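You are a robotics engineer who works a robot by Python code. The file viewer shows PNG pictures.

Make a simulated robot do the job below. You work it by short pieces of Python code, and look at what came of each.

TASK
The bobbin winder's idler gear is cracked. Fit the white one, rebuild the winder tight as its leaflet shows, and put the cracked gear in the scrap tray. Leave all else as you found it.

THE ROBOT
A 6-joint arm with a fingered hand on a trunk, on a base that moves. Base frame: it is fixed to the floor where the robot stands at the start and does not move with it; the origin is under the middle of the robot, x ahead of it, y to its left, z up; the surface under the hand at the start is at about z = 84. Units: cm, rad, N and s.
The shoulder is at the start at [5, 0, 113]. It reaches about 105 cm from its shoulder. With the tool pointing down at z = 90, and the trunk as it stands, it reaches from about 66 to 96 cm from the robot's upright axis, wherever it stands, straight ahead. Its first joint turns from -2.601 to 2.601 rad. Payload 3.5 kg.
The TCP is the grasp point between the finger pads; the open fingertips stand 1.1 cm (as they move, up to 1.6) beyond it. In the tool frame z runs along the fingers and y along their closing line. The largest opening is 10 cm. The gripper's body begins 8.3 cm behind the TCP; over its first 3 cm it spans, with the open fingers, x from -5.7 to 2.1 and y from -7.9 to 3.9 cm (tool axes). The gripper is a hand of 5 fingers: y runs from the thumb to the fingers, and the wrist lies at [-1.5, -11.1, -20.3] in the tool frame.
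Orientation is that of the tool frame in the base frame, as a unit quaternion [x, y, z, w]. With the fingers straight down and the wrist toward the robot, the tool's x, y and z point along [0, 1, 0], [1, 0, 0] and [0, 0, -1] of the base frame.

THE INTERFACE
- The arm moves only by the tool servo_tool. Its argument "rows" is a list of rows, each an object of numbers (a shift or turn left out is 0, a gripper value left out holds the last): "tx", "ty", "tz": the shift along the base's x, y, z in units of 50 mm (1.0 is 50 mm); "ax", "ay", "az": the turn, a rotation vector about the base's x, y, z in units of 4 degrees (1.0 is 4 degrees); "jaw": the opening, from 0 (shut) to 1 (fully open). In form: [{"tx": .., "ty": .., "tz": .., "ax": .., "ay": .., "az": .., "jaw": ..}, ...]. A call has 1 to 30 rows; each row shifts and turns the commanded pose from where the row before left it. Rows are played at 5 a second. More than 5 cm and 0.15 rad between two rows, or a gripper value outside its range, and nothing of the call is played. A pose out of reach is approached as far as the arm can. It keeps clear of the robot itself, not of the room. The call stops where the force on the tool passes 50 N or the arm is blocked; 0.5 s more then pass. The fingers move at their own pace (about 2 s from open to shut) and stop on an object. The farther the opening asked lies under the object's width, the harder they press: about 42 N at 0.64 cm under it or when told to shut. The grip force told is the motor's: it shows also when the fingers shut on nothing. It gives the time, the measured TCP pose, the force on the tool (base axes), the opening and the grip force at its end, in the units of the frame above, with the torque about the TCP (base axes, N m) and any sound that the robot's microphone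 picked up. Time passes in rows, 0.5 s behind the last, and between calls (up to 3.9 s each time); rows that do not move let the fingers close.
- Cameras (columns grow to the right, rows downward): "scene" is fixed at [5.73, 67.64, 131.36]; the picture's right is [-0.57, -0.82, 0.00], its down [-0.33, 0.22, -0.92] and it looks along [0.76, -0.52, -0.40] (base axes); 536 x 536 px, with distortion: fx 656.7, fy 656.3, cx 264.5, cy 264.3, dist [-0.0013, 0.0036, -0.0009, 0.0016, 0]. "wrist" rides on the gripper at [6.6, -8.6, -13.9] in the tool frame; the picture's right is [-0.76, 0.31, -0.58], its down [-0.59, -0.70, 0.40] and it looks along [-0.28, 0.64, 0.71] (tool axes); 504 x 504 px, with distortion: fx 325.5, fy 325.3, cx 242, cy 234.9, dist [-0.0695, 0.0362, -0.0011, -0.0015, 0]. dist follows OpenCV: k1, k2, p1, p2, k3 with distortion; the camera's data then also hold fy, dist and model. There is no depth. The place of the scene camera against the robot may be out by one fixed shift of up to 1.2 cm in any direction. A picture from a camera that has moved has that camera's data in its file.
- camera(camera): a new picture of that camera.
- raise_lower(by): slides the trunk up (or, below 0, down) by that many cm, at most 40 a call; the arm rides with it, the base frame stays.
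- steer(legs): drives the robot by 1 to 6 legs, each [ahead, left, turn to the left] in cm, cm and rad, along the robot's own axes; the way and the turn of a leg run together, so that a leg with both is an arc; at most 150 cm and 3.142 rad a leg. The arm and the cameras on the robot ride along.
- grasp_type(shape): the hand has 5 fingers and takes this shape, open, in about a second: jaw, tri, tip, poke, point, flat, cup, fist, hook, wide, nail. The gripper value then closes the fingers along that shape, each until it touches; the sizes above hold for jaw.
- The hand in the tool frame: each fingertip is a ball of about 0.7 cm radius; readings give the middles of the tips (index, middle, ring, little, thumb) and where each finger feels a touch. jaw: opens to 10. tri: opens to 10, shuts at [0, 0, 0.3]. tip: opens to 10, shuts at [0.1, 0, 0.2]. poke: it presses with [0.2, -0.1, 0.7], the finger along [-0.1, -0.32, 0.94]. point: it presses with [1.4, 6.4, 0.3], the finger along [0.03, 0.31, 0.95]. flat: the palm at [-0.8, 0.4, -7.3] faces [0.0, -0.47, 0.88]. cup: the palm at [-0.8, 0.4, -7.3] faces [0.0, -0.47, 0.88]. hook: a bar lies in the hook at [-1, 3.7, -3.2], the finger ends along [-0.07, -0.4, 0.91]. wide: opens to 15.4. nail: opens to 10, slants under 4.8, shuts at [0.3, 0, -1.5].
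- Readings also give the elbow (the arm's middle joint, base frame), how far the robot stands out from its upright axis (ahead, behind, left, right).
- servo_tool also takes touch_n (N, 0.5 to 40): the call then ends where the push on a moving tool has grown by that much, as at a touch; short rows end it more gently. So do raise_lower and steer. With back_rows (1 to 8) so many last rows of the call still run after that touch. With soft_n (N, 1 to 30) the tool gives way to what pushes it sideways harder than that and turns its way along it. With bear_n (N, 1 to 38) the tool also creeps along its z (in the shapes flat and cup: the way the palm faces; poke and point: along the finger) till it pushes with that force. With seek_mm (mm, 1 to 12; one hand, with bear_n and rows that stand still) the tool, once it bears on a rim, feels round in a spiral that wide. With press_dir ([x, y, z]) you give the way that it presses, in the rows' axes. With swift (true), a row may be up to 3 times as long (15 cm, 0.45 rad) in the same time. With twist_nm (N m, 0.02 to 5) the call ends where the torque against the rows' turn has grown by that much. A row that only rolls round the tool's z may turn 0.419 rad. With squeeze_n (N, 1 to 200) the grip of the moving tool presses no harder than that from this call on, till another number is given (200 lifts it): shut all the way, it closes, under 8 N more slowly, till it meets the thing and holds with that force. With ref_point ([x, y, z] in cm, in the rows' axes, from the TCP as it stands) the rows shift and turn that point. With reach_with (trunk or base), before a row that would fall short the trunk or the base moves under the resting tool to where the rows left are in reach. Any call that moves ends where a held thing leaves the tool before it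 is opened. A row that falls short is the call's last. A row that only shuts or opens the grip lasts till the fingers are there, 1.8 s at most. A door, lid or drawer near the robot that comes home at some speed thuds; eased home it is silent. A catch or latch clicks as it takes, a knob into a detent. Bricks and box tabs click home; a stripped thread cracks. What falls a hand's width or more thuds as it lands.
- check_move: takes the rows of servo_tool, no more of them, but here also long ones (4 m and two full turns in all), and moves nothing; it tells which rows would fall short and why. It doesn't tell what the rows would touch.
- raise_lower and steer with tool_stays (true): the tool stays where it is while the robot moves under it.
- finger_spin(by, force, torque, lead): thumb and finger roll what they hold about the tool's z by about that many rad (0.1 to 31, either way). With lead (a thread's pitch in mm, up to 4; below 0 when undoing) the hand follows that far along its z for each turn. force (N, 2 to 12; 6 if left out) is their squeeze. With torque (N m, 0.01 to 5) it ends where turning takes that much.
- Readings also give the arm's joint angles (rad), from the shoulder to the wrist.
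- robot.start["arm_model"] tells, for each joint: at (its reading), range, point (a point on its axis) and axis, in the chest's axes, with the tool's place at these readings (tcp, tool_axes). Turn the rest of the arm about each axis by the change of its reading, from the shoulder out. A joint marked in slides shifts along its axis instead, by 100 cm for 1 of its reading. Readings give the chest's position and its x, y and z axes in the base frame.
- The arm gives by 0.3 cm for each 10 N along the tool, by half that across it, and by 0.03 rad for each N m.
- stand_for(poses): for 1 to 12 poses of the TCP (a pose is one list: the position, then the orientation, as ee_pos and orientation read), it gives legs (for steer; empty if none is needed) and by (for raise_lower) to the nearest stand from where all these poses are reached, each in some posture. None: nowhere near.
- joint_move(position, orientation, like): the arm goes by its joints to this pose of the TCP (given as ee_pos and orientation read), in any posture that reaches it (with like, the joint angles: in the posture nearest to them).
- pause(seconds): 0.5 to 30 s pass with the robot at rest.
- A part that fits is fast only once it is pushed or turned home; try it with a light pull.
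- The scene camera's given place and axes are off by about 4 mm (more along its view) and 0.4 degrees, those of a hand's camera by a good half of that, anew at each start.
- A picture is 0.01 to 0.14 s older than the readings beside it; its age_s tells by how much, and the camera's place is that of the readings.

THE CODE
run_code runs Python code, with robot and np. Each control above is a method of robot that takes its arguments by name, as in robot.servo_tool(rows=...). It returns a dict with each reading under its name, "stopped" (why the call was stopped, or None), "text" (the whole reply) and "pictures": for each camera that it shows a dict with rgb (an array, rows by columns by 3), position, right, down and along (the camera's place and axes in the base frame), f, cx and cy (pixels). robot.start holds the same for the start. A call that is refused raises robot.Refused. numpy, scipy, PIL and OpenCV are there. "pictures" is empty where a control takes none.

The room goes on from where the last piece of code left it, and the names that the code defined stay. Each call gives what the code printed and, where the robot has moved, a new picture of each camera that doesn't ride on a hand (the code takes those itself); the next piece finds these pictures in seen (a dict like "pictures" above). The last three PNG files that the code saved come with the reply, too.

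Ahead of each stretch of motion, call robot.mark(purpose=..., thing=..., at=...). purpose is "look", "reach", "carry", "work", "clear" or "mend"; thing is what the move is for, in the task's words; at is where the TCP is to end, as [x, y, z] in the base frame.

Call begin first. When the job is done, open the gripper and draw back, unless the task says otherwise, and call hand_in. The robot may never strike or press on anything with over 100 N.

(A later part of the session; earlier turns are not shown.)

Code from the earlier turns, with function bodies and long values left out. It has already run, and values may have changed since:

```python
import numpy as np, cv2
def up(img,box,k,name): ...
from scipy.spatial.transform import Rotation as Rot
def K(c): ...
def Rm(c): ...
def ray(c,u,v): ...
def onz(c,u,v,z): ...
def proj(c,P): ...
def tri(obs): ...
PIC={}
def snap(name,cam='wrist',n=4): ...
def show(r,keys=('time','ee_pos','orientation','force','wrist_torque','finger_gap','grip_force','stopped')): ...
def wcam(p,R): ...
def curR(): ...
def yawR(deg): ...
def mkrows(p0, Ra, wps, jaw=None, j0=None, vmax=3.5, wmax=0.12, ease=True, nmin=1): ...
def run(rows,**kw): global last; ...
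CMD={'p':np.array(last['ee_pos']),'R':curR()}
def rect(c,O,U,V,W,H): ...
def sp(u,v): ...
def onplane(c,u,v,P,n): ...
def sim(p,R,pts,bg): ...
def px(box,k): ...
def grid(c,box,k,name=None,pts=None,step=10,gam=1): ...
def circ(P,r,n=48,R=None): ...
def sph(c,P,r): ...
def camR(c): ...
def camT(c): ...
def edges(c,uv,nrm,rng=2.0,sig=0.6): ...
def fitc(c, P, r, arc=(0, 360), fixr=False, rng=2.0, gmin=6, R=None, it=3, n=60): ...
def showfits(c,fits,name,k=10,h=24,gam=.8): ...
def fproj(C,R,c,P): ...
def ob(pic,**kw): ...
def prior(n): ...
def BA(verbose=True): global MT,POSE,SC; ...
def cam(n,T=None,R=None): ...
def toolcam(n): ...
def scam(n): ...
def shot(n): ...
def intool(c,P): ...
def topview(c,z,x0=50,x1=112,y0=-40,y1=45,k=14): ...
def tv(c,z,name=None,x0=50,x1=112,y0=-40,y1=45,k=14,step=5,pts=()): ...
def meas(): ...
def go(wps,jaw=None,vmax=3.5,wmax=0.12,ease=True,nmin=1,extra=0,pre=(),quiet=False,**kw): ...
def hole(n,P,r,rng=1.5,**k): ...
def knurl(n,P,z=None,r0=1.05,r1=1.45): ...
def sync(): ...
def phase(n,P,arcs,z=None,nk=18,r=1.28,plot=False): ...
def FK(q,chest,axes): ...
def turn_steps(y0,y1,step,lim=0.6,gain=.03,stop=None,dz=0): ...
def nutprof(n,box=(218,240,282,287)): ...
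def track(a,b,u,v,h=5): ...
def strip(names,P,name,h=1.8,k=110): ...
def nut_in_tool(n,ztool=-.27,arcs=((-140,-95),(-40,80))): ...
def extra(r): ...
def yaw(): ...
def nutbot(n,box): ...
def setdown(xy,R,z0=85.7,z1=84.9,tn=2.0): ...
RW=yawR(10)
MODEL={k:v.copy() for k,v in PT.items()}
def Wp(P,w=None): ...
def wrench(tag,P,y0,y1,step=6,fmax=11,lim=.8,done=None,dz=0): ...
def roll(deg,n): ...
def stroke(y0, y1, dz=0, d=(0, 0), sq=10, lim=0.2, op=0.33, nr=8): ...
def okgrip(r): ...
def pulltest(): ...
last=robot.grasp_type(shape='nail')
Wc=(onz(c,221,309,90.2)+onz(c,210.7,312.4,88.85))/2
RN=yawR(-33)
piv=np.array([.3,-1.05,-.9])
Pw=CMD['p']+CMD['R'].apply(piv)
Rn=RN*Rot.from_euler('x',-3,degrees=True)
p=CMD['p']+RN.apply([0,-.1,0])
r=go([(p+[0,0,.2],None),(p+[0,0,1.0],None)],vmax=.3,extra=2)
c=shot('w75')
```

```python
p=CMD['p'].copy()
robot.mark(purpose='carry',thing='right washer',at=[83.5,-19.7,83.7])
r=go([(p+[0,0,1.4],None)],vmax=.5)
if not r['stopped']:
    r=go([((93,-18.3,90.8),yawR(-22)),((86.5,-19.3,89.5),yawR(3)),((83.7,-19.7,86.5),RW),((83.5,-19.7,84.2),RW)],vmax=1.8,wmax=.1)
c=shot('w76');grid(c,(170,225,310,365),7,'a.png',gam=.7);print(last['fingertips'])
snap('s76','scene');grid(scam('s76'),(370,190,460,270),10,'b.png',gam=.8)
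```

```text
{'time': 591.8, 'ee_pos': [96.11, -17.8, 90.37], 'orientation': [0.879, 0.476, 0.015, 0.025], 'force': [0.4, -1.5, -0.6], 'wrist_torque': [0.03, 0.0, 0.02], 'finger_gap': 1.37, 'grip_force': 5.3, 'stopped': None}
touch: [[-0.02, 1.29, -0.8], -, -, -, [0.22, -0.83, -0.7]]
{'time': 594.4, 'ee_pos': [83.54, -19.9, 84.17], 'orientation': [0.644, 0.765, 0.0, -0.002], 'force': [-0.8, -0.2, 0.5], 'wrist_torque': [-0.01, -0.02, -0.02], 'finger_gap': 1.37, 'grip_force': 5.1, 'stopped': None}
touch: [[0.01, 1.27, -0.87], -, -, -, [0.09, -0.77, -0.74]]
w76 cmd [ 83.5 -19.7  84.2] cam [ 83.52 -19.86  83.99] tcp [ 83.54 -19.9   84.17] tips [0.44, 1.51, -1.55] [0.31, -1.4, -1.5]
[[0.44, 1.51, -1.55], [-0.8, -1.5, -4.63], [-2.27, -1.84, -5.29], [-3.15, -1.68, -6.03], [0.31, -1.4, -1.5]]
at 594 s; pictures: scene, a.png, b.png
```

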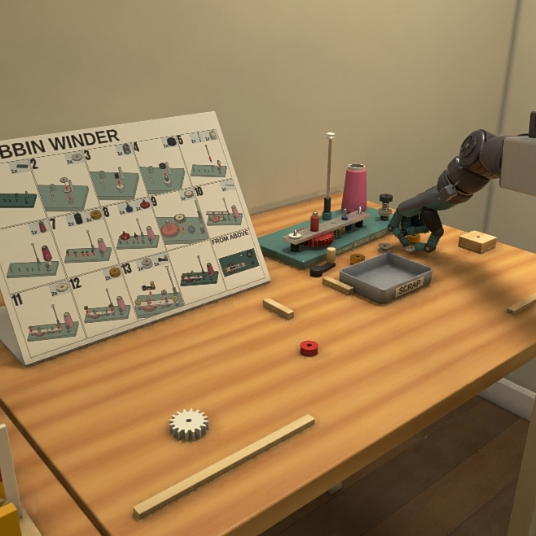

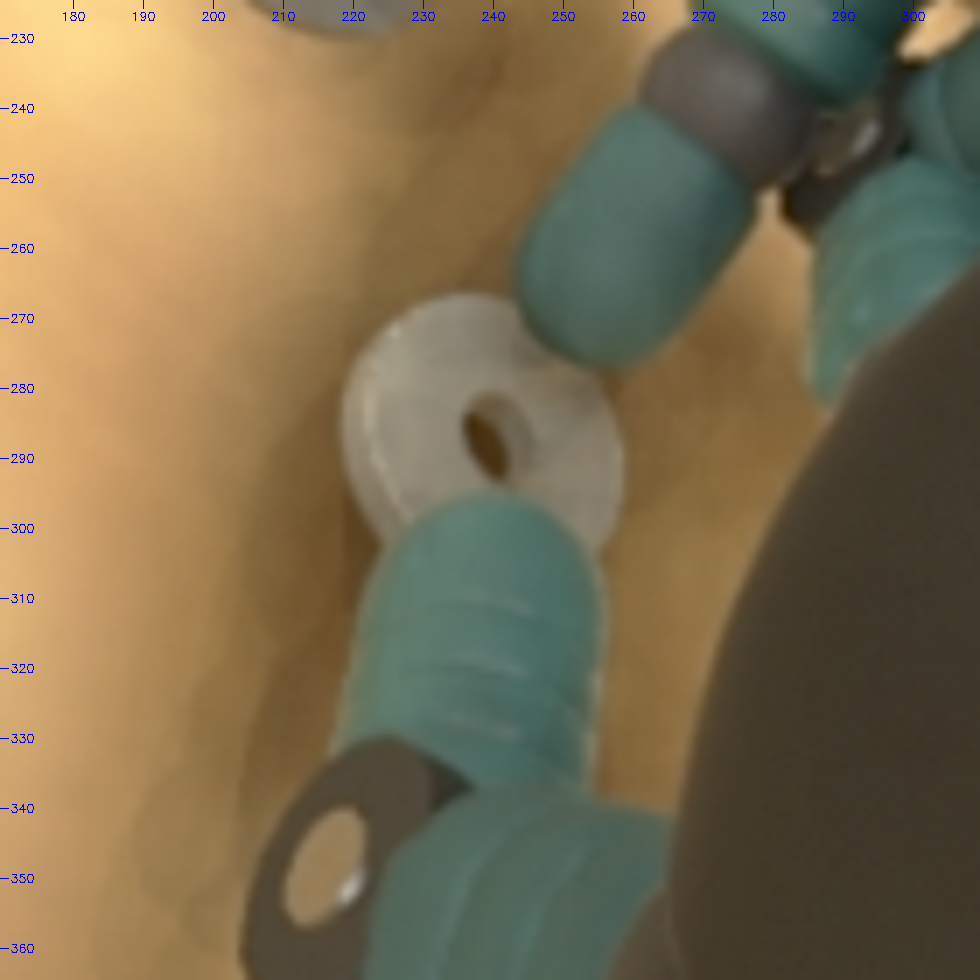

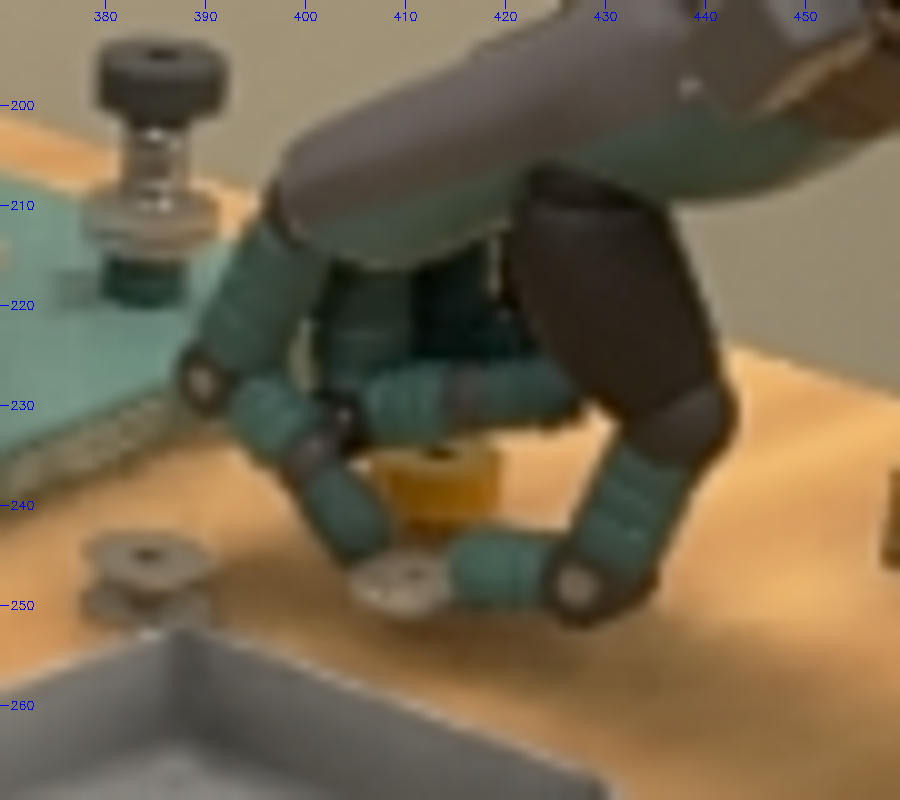

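```python
r=go([((83.5,-19.7,83.2),RW)],vmax=.08,ease=False,touch_n=1.5)
c=shot('w77');P_WRT=CMD['p'].copy()
robot.mark(purpose='clear',thing='right washer',at=[83.5,-19.7,86.5])
r=run([{'jaw':.29},{}]);show(r)
r=go([((83.5,-19.7,86.3),RW)],vmax=1.3)
c=shot('w78');grid(c,(150,225,310,365),6,'a.png',gam=.7)
WL=np.array([92.87,0.82,88.8]);RNL=yawR(-25)*Rot.from_euler('x',-2,degrees=True)
robot.mark(purpose='reach',thing='left washer',at=[WL[0],WL[1],87.8])
tgt=WL-RNL.apply([.28,0,-.9])
go([((84,-17,90),RW),((88.5,-5,94),yawR(-8)),((91.8,0,93.2),yawR(-22)),((tgt[0],tgt[1],91.0),RNL)],vmax=2.6,jaw=.26)
c=shot('w79');grid(c,(150,225,310,365),6,'b.png',gam=.7,pts=[(proj(c,circ(WL,1.13)),)]);print(last['fingertips'],last['finger_gap'])
```

```text
{'time': 597.0, 'ee_pos': [83.32, -19.84, 83.62], 'orientation': [0.644, 0.765, 0.0, -0.001], 'force': [0.0, -0.2, 0.4], 'wrist_torque': [-0.02, -0.01, 0.0], 'finger_gap': 1.46, 'grip_force': 4.9, 'stopped': "stopped in row 10: the force on the tool changed by as much as was asked; the commanded pose now lies on the row's line, as far along as the tool got"}
touch: [[-0.04, 1.37, -0.77], -, -, -, [0.11, -0.76, -0.74]]
w77 cmd [ 83.5  -19.7   83.59] cam [ 83.4  -19.84  83.56] tcp [ 83.32 -19.84  83.62] tips [0.44, 1.51, -1.55] [0.17, -1.29, -1.5]
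{'time': 598.6, 'ee_pos': [83.6, -19.71, 83.72], 'orientation': [0.644, 0.765, 0.0, -0.001], 'force': [-0.4, -0.4, 0.7], 'wrist_torque': [0.0, 0.01, 0.0], 'finger_gap': 2.93, 'grip_force': 0.0, 'stopped': None}
{'time': 599.8, 'ee_pos': [83.48, -19.84, 86.43], 'orientation': [0.644, 0.765, 0.0, -0.001], 'force': [0.4, -0.1, 0.0], 'wrist_torque': [-0.01, 0.02, -0.01], 'finger_gap': 2.93, 'grip_force': 0.1, 'stopped': None}
w78 cmd [ 83.5 -19.7  86.3] cam [ 83.39 -19.79  86.24] tcp [ 83.48 -19.84  86.43] tips [0.31, 2.21, -1.42] [0.24, -2.32, -1.52]
{'time': 603.3, 'ee_pos': [92.72, 0.34, 91.02], 'orientation': [0.843, 0.537, 0.011, 0.015], 'force': [0.0, -0.7, 0.4], 'wrist_torque': [0.01, 0.02, 0.01], 'finger_gap': 2.75, 'grip_force': 0.0, 'stopped': None}
w79 cmd [92.78  0.55 91.  ] cam [92.89  0.34 91.06] tcp [92.72  0.34 91.02] tips [0.34, 2.07, -1.45] [0.26, -2.06, -1.42]
[[0.34, 2.07, -1.45], [-0.92, -1.16, -3.35], [-2.26, -1.62, -4.14], [-3.34, -1.48, -4.83], [0.26, -2.06, -1.42]] 2.75
at 603 s; pictures: scene, a.png, b.png
```

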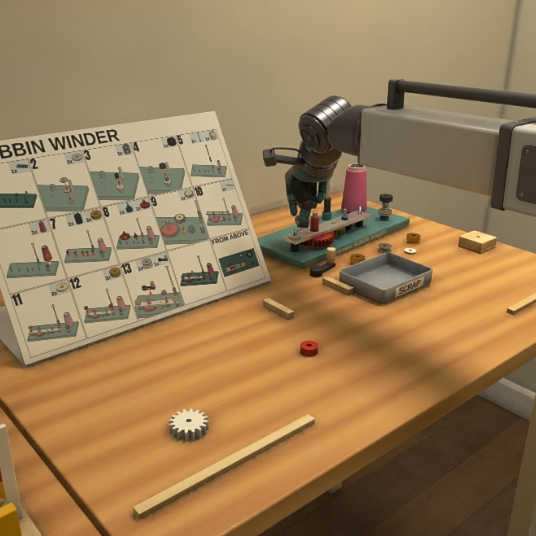

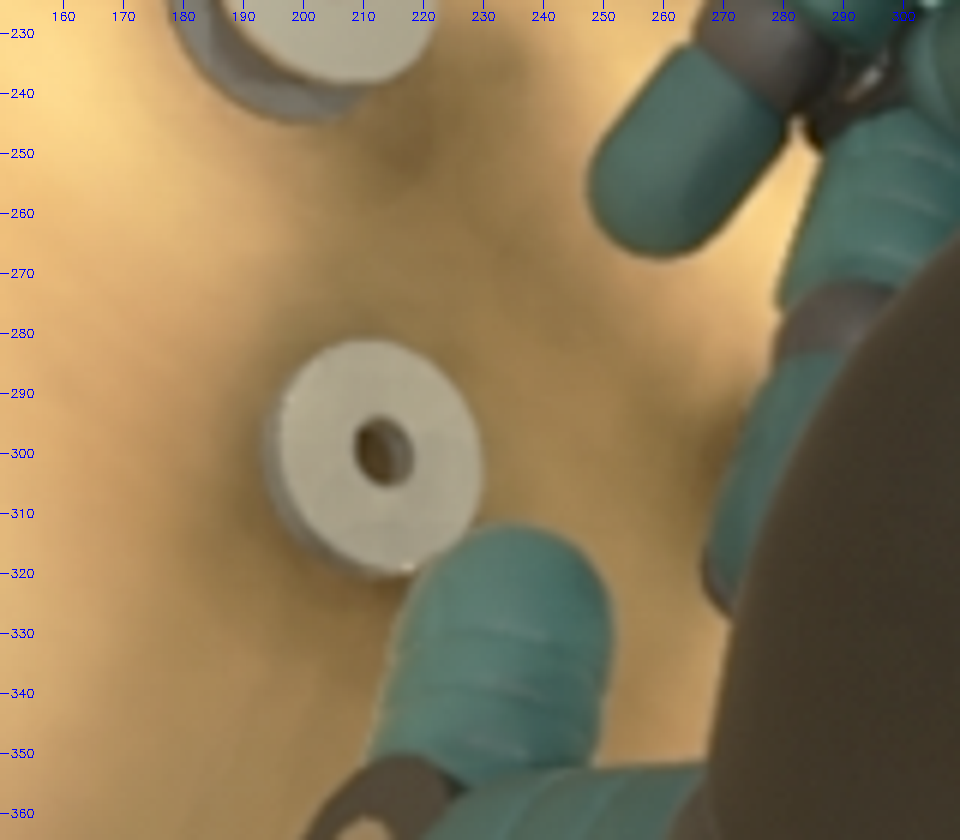

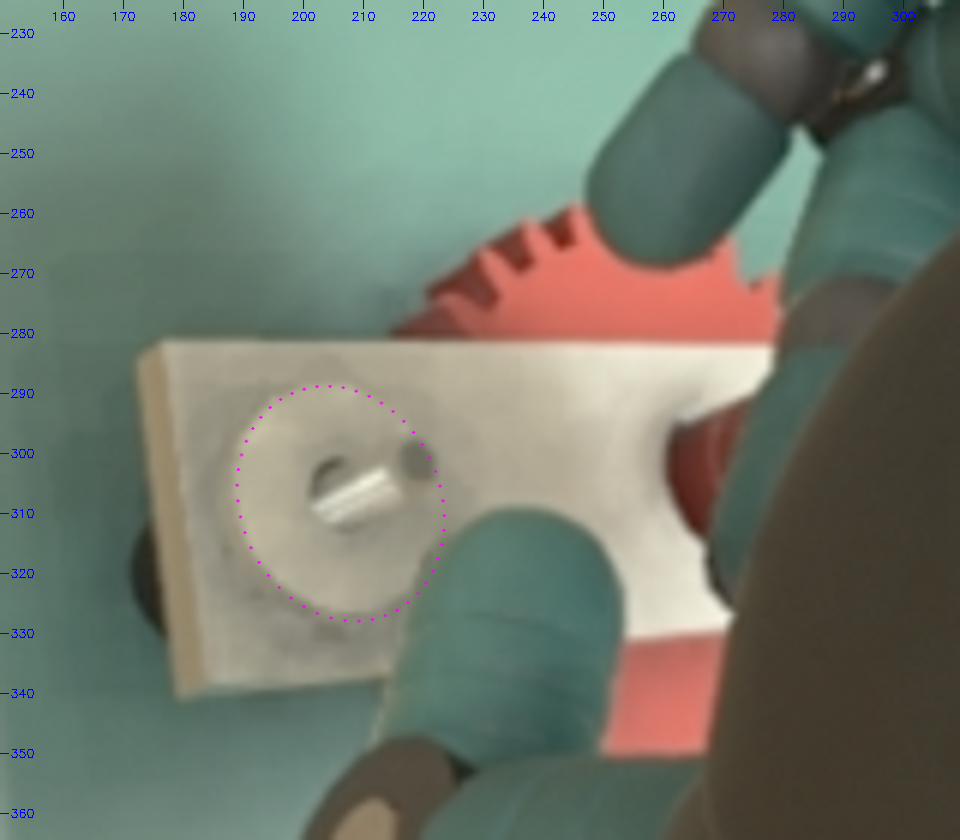

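```python
c=cam('w79');a=onz(c,219,301,90.2);b=onz(c,206.5,307,88.8);print(a,b)
F=fitc(c,b,1.13,fixr=True,arc=(90,300),rng=1.5,gmin=3);print(F['P'])
WL=np.r_[((a+b+F['P'])/3)[:2],88.8];RNL=yawR(44)*Rot.from_euler('x',-2,degrees=True)
tgt=WL-RNL.apply([.28,0,-.9])+np.array([.0,.12,0])
go([((tgt[0],tgt[1],90.3),RNL),((tgt[0],tgt[1],88.6),RNL)],jaw=.225,vmax=.9,wmax=.14)
c=shot('w80');F=fitc(c,WL,1.13,fixr=True,arc=(130,260),rng=2.5,gmin=3);print(intool(c,F['P']),last['fingertips'])
grid(c,(170,225,310,365),7,'a.png',gam=.7,pts=[(proj(c,circ(F['P'],1.13)),)])
```

```text
[92.86  0.9  90.2 ] [92.92  0.84 88.8 ]
[92.9   0.84 88.8 ]
{'time': 606.3, 'ee_pos': [92.96, 0.7, 88.59], 'orientation': [0.392, 0.92, 0.015, 0.006], 'force': [-0.5, 0.3, 0.1], 'wrist_torque': [0.0, 0.0, -0.01], 'finger_gap': 2.25, 'grip_force': 0.0, 'stopped': None}
w80 cmd [93.11  0.8  88.6 ] cam [93.14  0.9  88.59] tcp [92.96  0.7  88.59] tips [0.38, 1.86, -1.39] [0.24, -1.93, -1.47]
[ 0.1   0.01 -0.21] [[0.38, 1.86, -1.39], [-0.94, -1.13, -3.17], [-2.34, -1.61, -4.2], [-3.34, -1.48, -4.83], [0.24, -1.93, -1.47]]
at 606 s; pictures: scene, a.png
```

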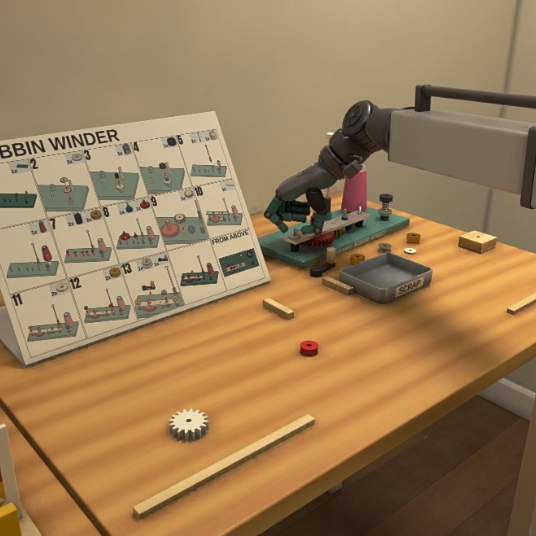

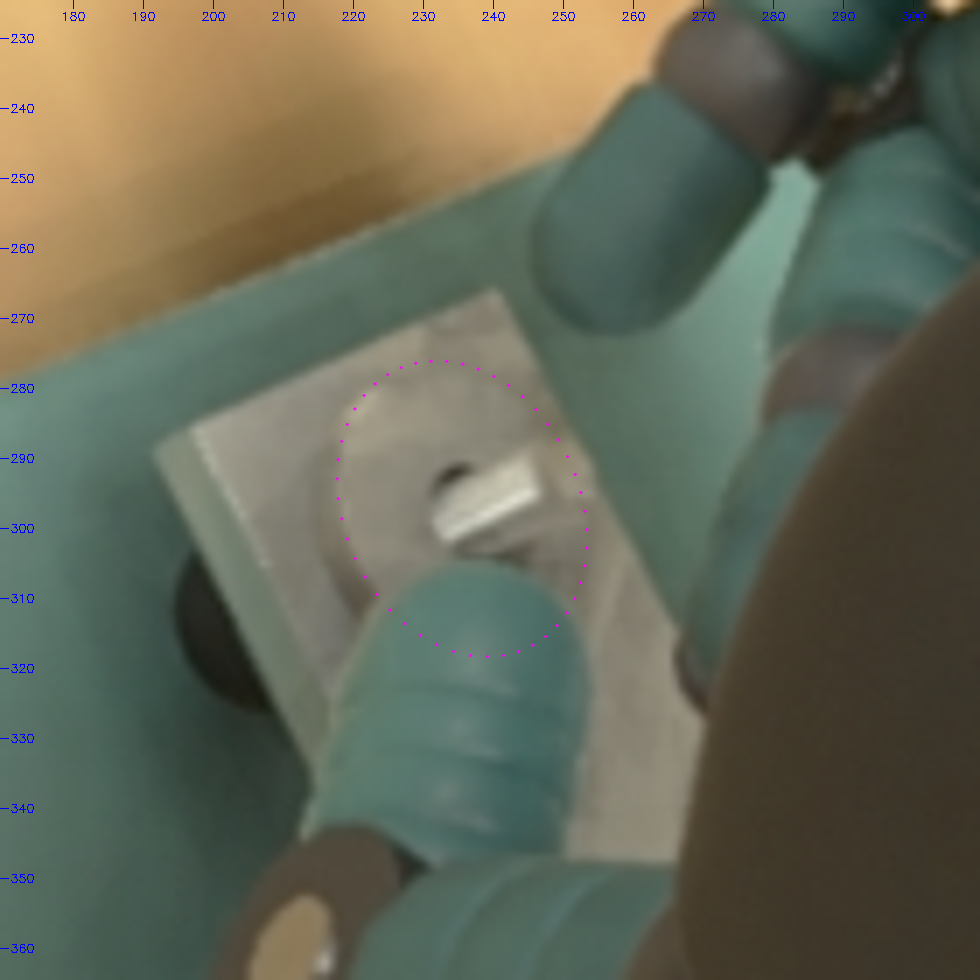

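```python
p=CMD['p']+RNL.apply([-.08,0,0])*[1,1,0]
r=go([(p+[0,0,-.45],None)],vmax=.3,quiet=True)
r=go([(p+[0,0,-1.2],None)],vmax=.07,ease=False,touch_n=1.8)
r=run([{'jaw':0.0},{},{}],squeeze_n=5);show(r);print(r.get('touch'),r['fingertips'])
c=shot('w81');grid(c,(170,225,310,365),7,'a.png',gam=.7)
```

```text
{'time': 609.5, 'ee_pos': [93.25, 0.6, 87.76], 'orientation': [0.391, 0.92, 0.014, 0.006], 'force': [-0.1, -0.8, 0.4], 'wrist_torque': [0.0, -0.03, 0.01], 'finger_gap': 2.25, 'grip_force': 0.0, 'stopped': "stopped in row 7: the force on the tool changed by as much as was asked; the commanded pose now lies on the row's line, as far along as the tool got"}
touch: [[0.54, 1.86, -0.5], -, -, -, -]
{'time': 611.0, 'ee_pos': [93.2, 0.55, 87.95], 'orientation': [0.391, 0.92, 0.014, 0.006], 'force': [-2.5, -3.7, 2.5], 'wrist_torque': [0.01, -0.01, -0.01], 'finger_gap': 1.26, 'grip_force': 4.9, 'stopped': None}
[[0.28, 1.07, -0.82], None, None, None, [0.11, -1.05, -0.67]] [[0.42, 1.24, -1.56], [-0.92, -1.57, -4.21], [-2.32, -1.97, -4.89], [-3.07, -1.83, -5.83], [0.36, -1.54, -1.46]]
w81 cmd [93.17  0.74 87.76] cam [93.31  0.59 87.75] tcp [93.2   0.55 87.95] tips [0.42, 1.24, -1.56] [0.36, -1.54, -1.46]
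at 611 s; pictures: scene, a.png
```

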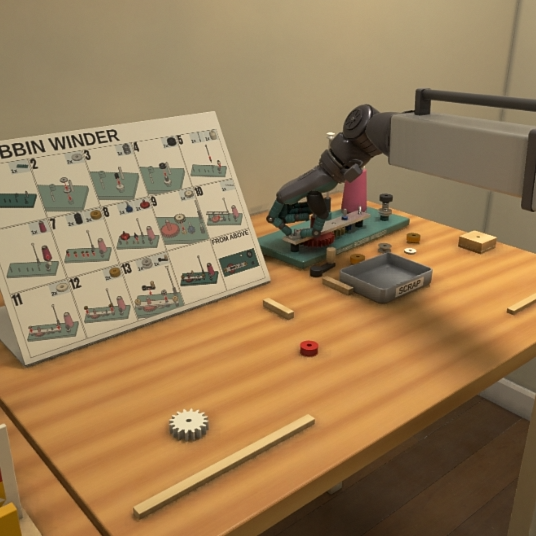

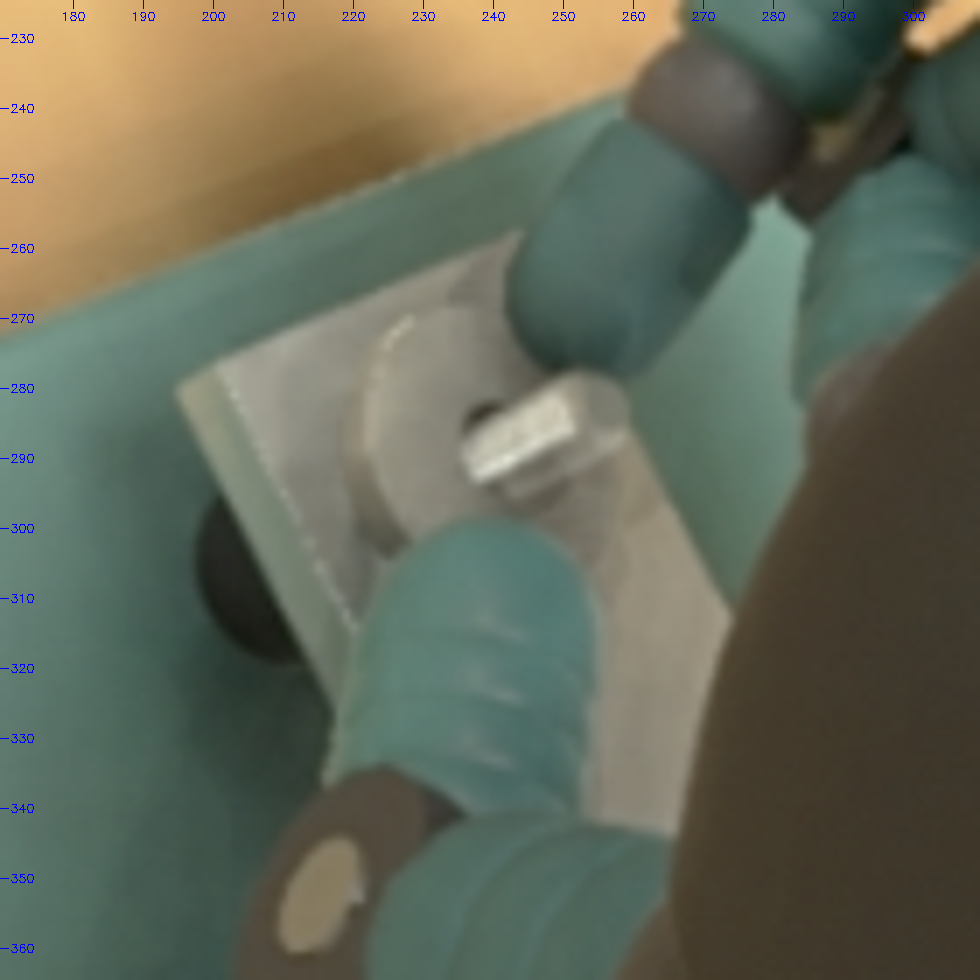

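```python
print(CMD['p'], yaw())
print({k:v for k,v in last.items() if k not in('pictures','text')})
print(MODEL)
```

```text
[93.17  0.74 87.76] 43.94554716601284
{'stopped': None, 'time': 611.0, 'ee_pos': [93.2, 0.55, 87.95], 'orientation': [0.391, 0.92, 0.014, 0.006], 'force': [-2.5, -3.7, 2.5], 'mean force': [-0.69, -1.37, 1.13], 'wrist_torque': [0.01, -0.01, -0.01], 'finger_gap': 1.26, 'grip_force': 4.9, 'shape': 'nail', 'fingertips': [[0.42, 1.24, -1.56], [-0.92, -1.57, -4.21], [-2.32, -1.97, -4.89], [-3.07, -1.83, -5.83], [0.36, -1.54, -1.46]], 'touch': [[0.28, 1.07, -0.82], None, None, None, [0.11, -1.05, -0.67]], 'joint angles': [0.12, 1.499, 0.0, 0.248, 0.576, -1.105, -1.047], 'elbow': [75.7, -7.46, 108.64], "joints allow a turn about the tool's z of": [2.618, -0.698], 'trunk travel left (down, up)': [-62.5, 8.5], 'robot x, y, heading': [8.87, 0.08, -0.0], 'stands out': [90.1, 31.6, 31.0, 31.0], 'chest position': [8.82, 0.02, 112.97], 'chest axes': [[1.0, -0.0002, 0.0006], [0.0002, 1.0, -0.0003], [-0.0006, 0.0003, 1.0]]}
{'BL': array([83.13, 51.97, 84.75]), 'BR': array([87.29, 10.1 , 84.1 ]), 'TR': array([101.34,  11.9 , 110.74]), 'bBL': array([104.06,   5.03,  85.86]), 'bFL': array([90.32,  3.64, 85.86]), 'bFR': array([ 93.53, -28.94,  85.85]), 'block': array([ 78.23, -31.84,  86.37]), 'bob': array([ 96.38, -12.57,  90.13]), 'brFL': array([93.28,  2.81, 88.4 ]), 'brFR': array([ 95.45, -18.92,  88.4 ]), 'gear': array([60.13, 40.47, 85.24]), 'hub': array([95.53, -3.74, 92.35]), 'idler': array([96.13, -9.28, 88.42]), 'knob': array([95.93, -8.21, 94.6 ]), 'nutL': array([95.  ,  1.55, 90.31]), 'nutR': array([ 96.82, -17.17,  90.3 ]), 'red': array([65.78, 18.75, 85.15]), 'tens': array([ 96.26, -24.33,  90.94])}
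at 611 s; pictures: none, as the robot has not moved
```

```python
snap('s77','scene'); c=shot('w82')
grid(c,(0,0,504,504),2,'a.png',step=50)
grid(scam('s77'),(0,0,536,536),2,'b.png',step=50)
tv(scam('s77'),84.2,'c.png')
```

```text
w82 cmd [93.17  0.74 87.76] cam [93.31  0.59 87.75] tcp [93.2   0.55 87.95] tips [0.42, 1.24, -1.56] [0.36, -1.54, -1.46]
at 611 s; pictures: a.png, b.png, c.png
```

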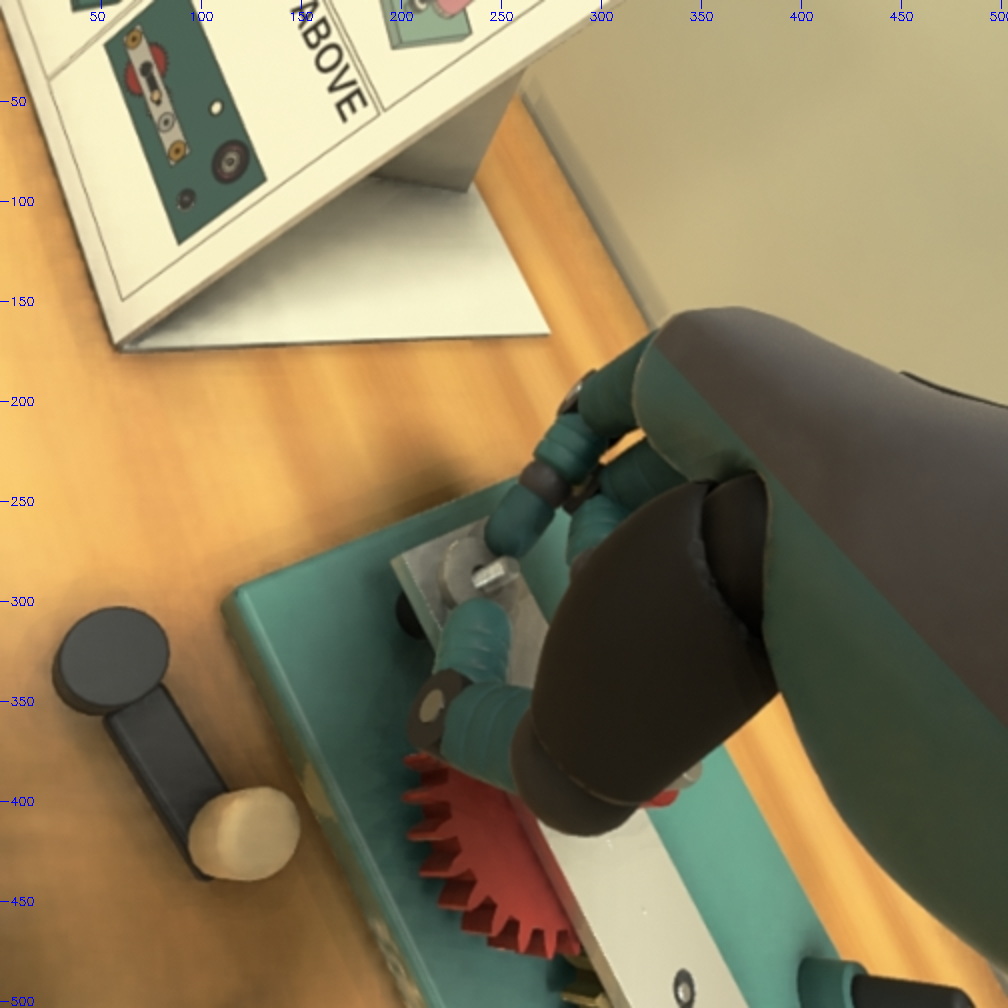

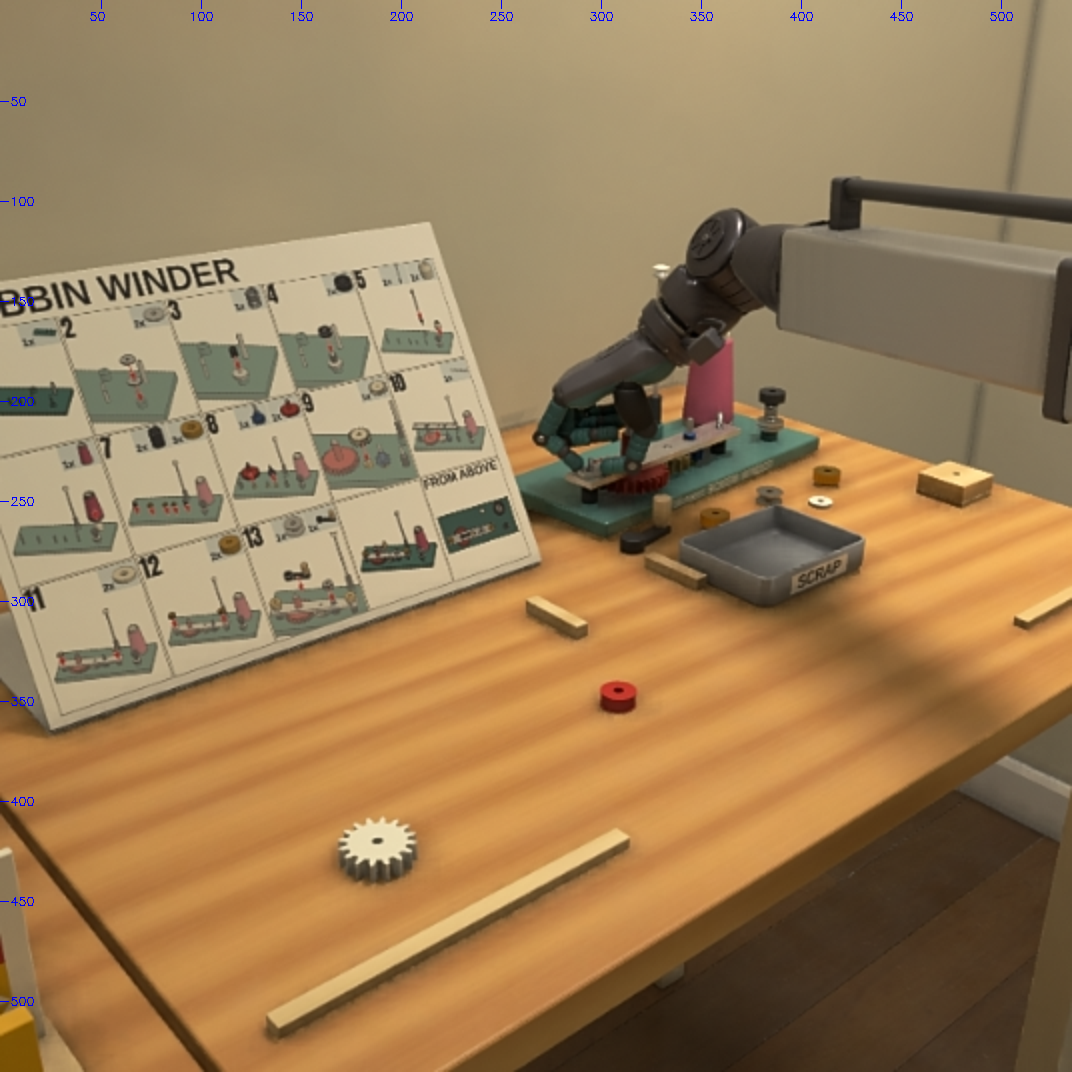

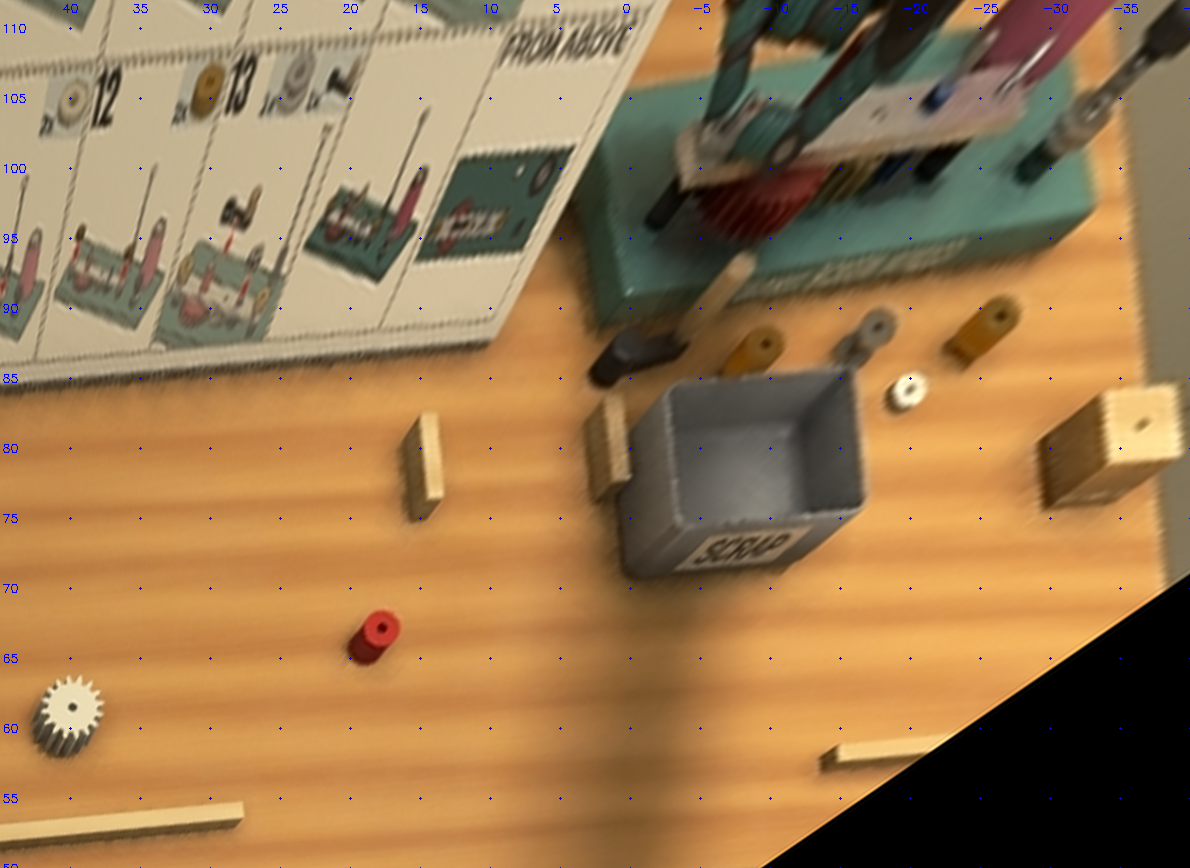

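```python
P_WLT=np.array([78.4,-18.6,83.6])
robot.mark(purpose='carry',thing='left washer',at=P_WLT.tolist())
p=CMD['p']+np.array([-.05,-.07,0])
r=go([(p+[0,0,.15],RNL),(p+[0,0,2.6],RNL)],vmax=.3,ease=False)
print(r['touch'],r['fingertips'])
c=shot('w83');grid(c,(180,220,320,360),6,'a.png')
ok=(not r['stopped']) and r['touch'][0] is not None and r['touch'][4] is not None and r['finger_gap']>.9
print(ok)
if ok:
    r=go([(p+[-2.5,-1,4.6],yawR(38)),([83,-13,90.5],yawR(16)),(P_WLT+[0,0,3],RW),(P_WLT+[0,0,.7],RW)],vmax=2.5)
    print(r['touch'])
    c=shot('w84');grid(c,(100,150,400,450),3,'b.png',step=20)
```

```text
{'time': 613.1, 'ee_pos': [93.2, 0.65, 90.24], 'orientation': [0.391, 0.92, 0.013, 0.006], 'force': [0.6, 0.1, -0.4], 'wrist_torque': [0.0, 0.02, 0.06], 'finger_gap': 1.2, 'grip_force': 4.7, 'stopped': None}
touch: [[0.34, 1.22, -0.76], -, -, -, [0.06, -0.88, -0.69]]
[[0.34, 1.22, -0.76], None, None, None, [0.06, -0.88, -0.69]] [[0.45, 1.42, -1.55], [-0.78, -1.59, -4.73], [-2.34, -1.9, -5.43], [-3.26, -1.73, -6.15], [0.3, -1.41, -1.52]]
w83 cmd [93.12  0.67 90.36] cam [93.34  0.62 90.3 ] tcp [93.2   0.65 90.24] tips [0.45, 1.42, -1.55] [0.3, -1.41, -1.52]
True
{'time': 616.7, 'ee_pos': [78.6, -18.48, 84.23], 'orientation': [0.644, 0.765, 0.0, 0.001], 'force': [-0.3, 0.4, -0.1], 'wrist_torque': [0.02, 0.03, 0.03], 'finger_gap': 1.23, 'grip_force': 5.3, 'stopped': None}
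touch: [[0.46, 1.25, -0.65], -, -, -, [0.06, -0.93, -0.81]]
[[0.46, 1.25, -0.65], None, None, None, [0.06, -0.93, -0.81]]
w84 cmd [ 78.4 -18.6  84.3] cam [ 78.68 -18.56  84.19] tcp [ 78.6  -18.48  84.23] tips [0.34, 1.26, -1.5] [0.3, -1.41, -1.52]
at 617 s; pictures: scene, a.png, b.png
```

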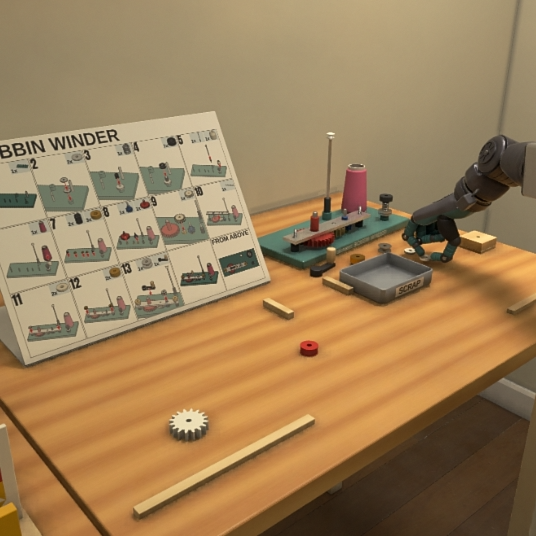

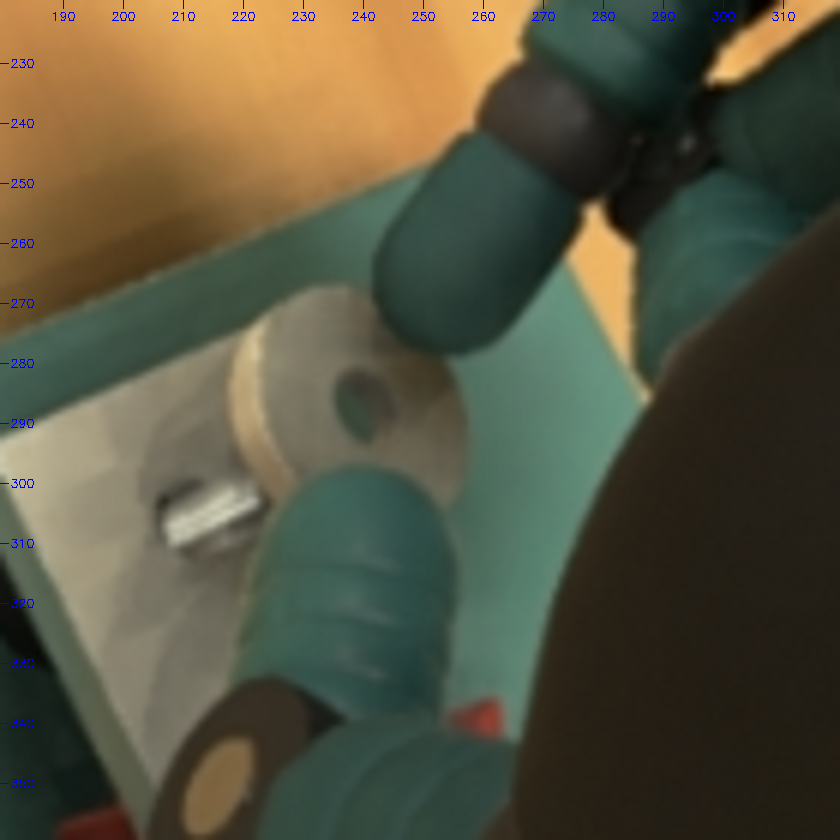

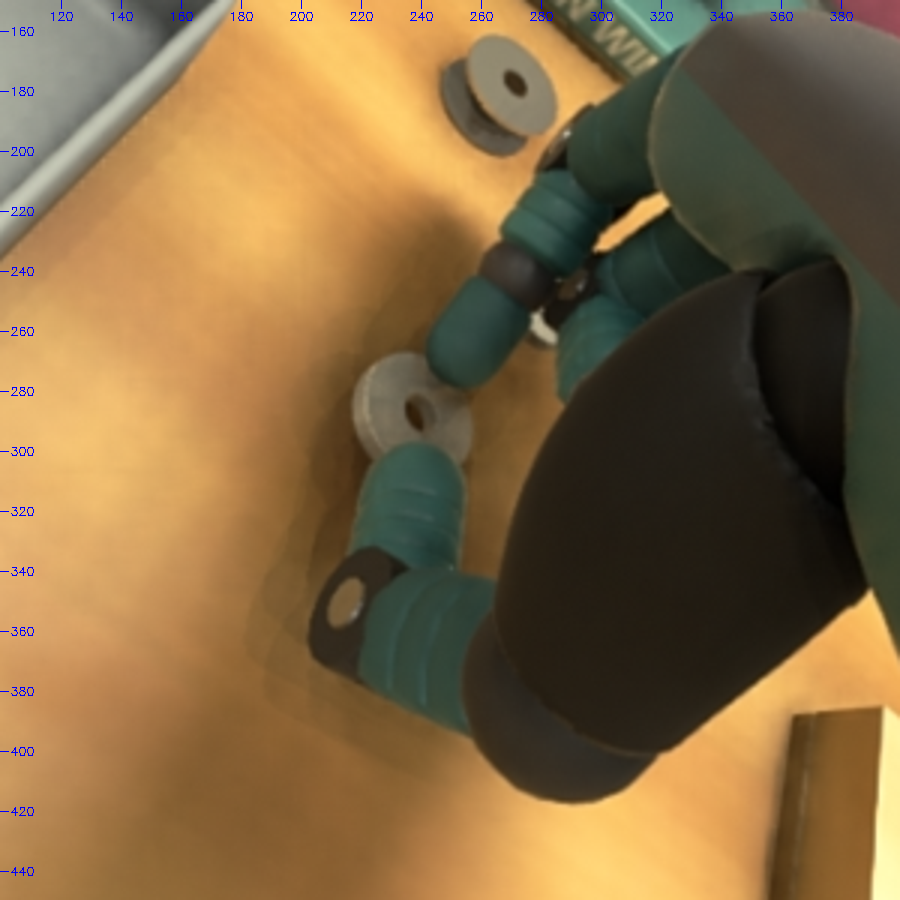

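```python
r=go([(P_WLT+[0,0,-.25],RW)],vmax=.08,ease=False,touch_n=1.5)
print(r['touch'])
if r['stopped']:
    P_WLT=CMD['p'].copy();print(P_WLT)
    c=shot('w85')
    robot.mark(purpose='clear',thing='left washer',at=(P_WLT+[0,0,3]).tolist())
    r=run([{'jaw':.29},{},{}]);show(r);print(r['touch'])
    r=go([(P_WLT+[0,0,2.0],RW)],vmax=.8,ease=False)
    c=shot('w86');grid(c,(100,150,400,450),3,'b.png',step=20)
```

```text
{'time': 619.6, 'ee_pos': [78.48, -18.62, 83.71], 'orientation': [0.643, 0.766, 0.0, 0.001], 'force': [-0.4, -0.2, 0.3], 'wrist_torque': [0.02, 0.0, -0.03], 'finger_gap': 1.24, 'grip_force': 5.1, 'stopped': "stopped in row 12: the force on the tool changed by as much as was asked; the commanded pose now lies on the row's line, as far along as the tool got"}
touch: [[0.58, 1.21, -0.79], -, -, -, [0.08, -0.83, -0.74]]
[[0.58, 1.21, -0.79], None, None, None, [0.08, -0.83, -0.74]]
[ 78.4  -18.6   83.66]
w85 cmd [ 78.4  -18.6   83.66] cam [ 78.56 -18.61  83.6 ] tcp [ 78.48 -18.62  83.71] tips [0.34, 1.26, -1.5] [0.35, -1.54, -1.4]
{'time': 621.5, 'ee_pos': [78.49, -18.62, 83.71], 'orientation': [0.643, 0.766, 0.0, 0.001], 'force': [-0.2, -0.3, -0.1], 'wrist_torque': [0.03, -0.01, -0.01], 'finger_gap': 2.94, 'grip_force': 0.1, 'stopped': None}
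Traceback (most recent call last):
  File "code83", line 8, in <module>
    r=run([{'jaw':.29},{},{}]);show(r);print(r['touch'])
                                             ~^^^^^^^^^
KeyError: 'touch'
at 622 s; pictures: scene
```

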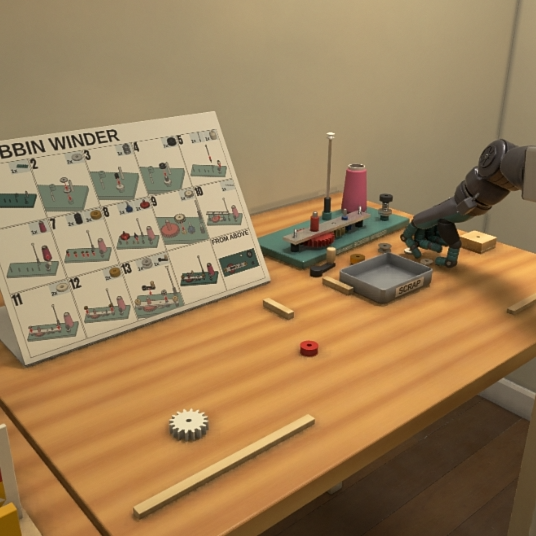

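```python
c=shot('w86');grid(c,(100,150,400,450),3,'a.png',step=20)
print([ (k,PIC[k]['tcp'].tolist()) for k in PIC if k.startswith('w') and k[1:].isdigit()][-45:])
grid(cam('w83'),(140,300,400,504),4,'b.png',gam=.7)
grid(cam('w82'),(140,300,400,504),4,'c.png',gam=.7)
```

```text
w86 cmd [ 78.4  -18.6   83.66] cam [ 78.56 -18.61  83.6 ] tcp [ 78.49 -18.62  83.71] tips [0.24, 2.21, -1.38] [0.19, -2.31, -1.49]
[('w40', [93.49, 0.94, 89.86]), ('w41', [93.33, 1.15, 89.9]), ('w42', [93.36, 1.25, 89.72]), ('w43', [93.19, 0.85, 90.5]), ('w44', [93.19, 0.85, 90.5]), ('w45', [92.99, 0.84, 90.05]), ('w46', [93.05, 0.63, 90.31]), ('w47', [92.7, 0.96, 90.05]), ('w48', [92.92, 0.74, 90.55]), ('w49', [93.0, 0.56, 90.29]), ('w50', [92.93, 0.74, 90.71]), ('w52', [93.0, 0.9, 92.31]), ('w53', [85.38, -7.69, 85.58]), ('w54', [85.16, -7.6, 85.24]), ('w55', [85.42, -7.71, 88.41]), ('w56', [88.99, -13.23, 95.21]), ('w57', [96.34, -17.87, 92.6]), ('w58', [95.97, -17.53, 89.93]), ('w59', [95.98, -17.43, 89.91]), ('w61', [96.28, -17.69, 90.24]), ('w62', [96.03, -17.68, 89.96]), ('w63', [96.0, -17.42, 90.11]), ('w64', [96.1, -17.74, 90.4]), ('w65', [96.17, -17.73, 90.67]), ('w66', [96.18, -17.57, 92.26]), ('w67', [87.11, -23.95, 85.27]), ('w68', [87.14, -23.83, 88.5]), ('w69', [96.29, -17.55, 91.68]), ('w70', [96.07, -18.0, 88.13]), ('w71', [96.15, -18.1, 87.78]), ('w72', [96.15, -18.13, 87.68]), ('w73', [96.15, -18.13, 87.69]), ('w74', [96.09, -17.99, 87.82]), ('w75', [96.0, -18.03, 88.78]), ('w76', [83.54, -19.9, 84.17]), ('w77', [83.32, -19.84, 83.62]), ('w78', [83.48, -19.84, 86.43]), ('w79', [92.72, 0.34, 91.02]), ('w80', [92.96, 0.7, 88.59]), ('w81', [93.2, 0.55, 87.95]), ('w82', [93.2, 0.55, 87.95]), ('w83', [93.2, 0.65, 90.24]), ('w84', [78.6, -18.48, 84.23]), ('w85', [78.48, -18.62, 83.71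]), ('w86', [78.49, -18.62, 83.71])]
at 622 s; pictures: a.png, b.png, c.png
```

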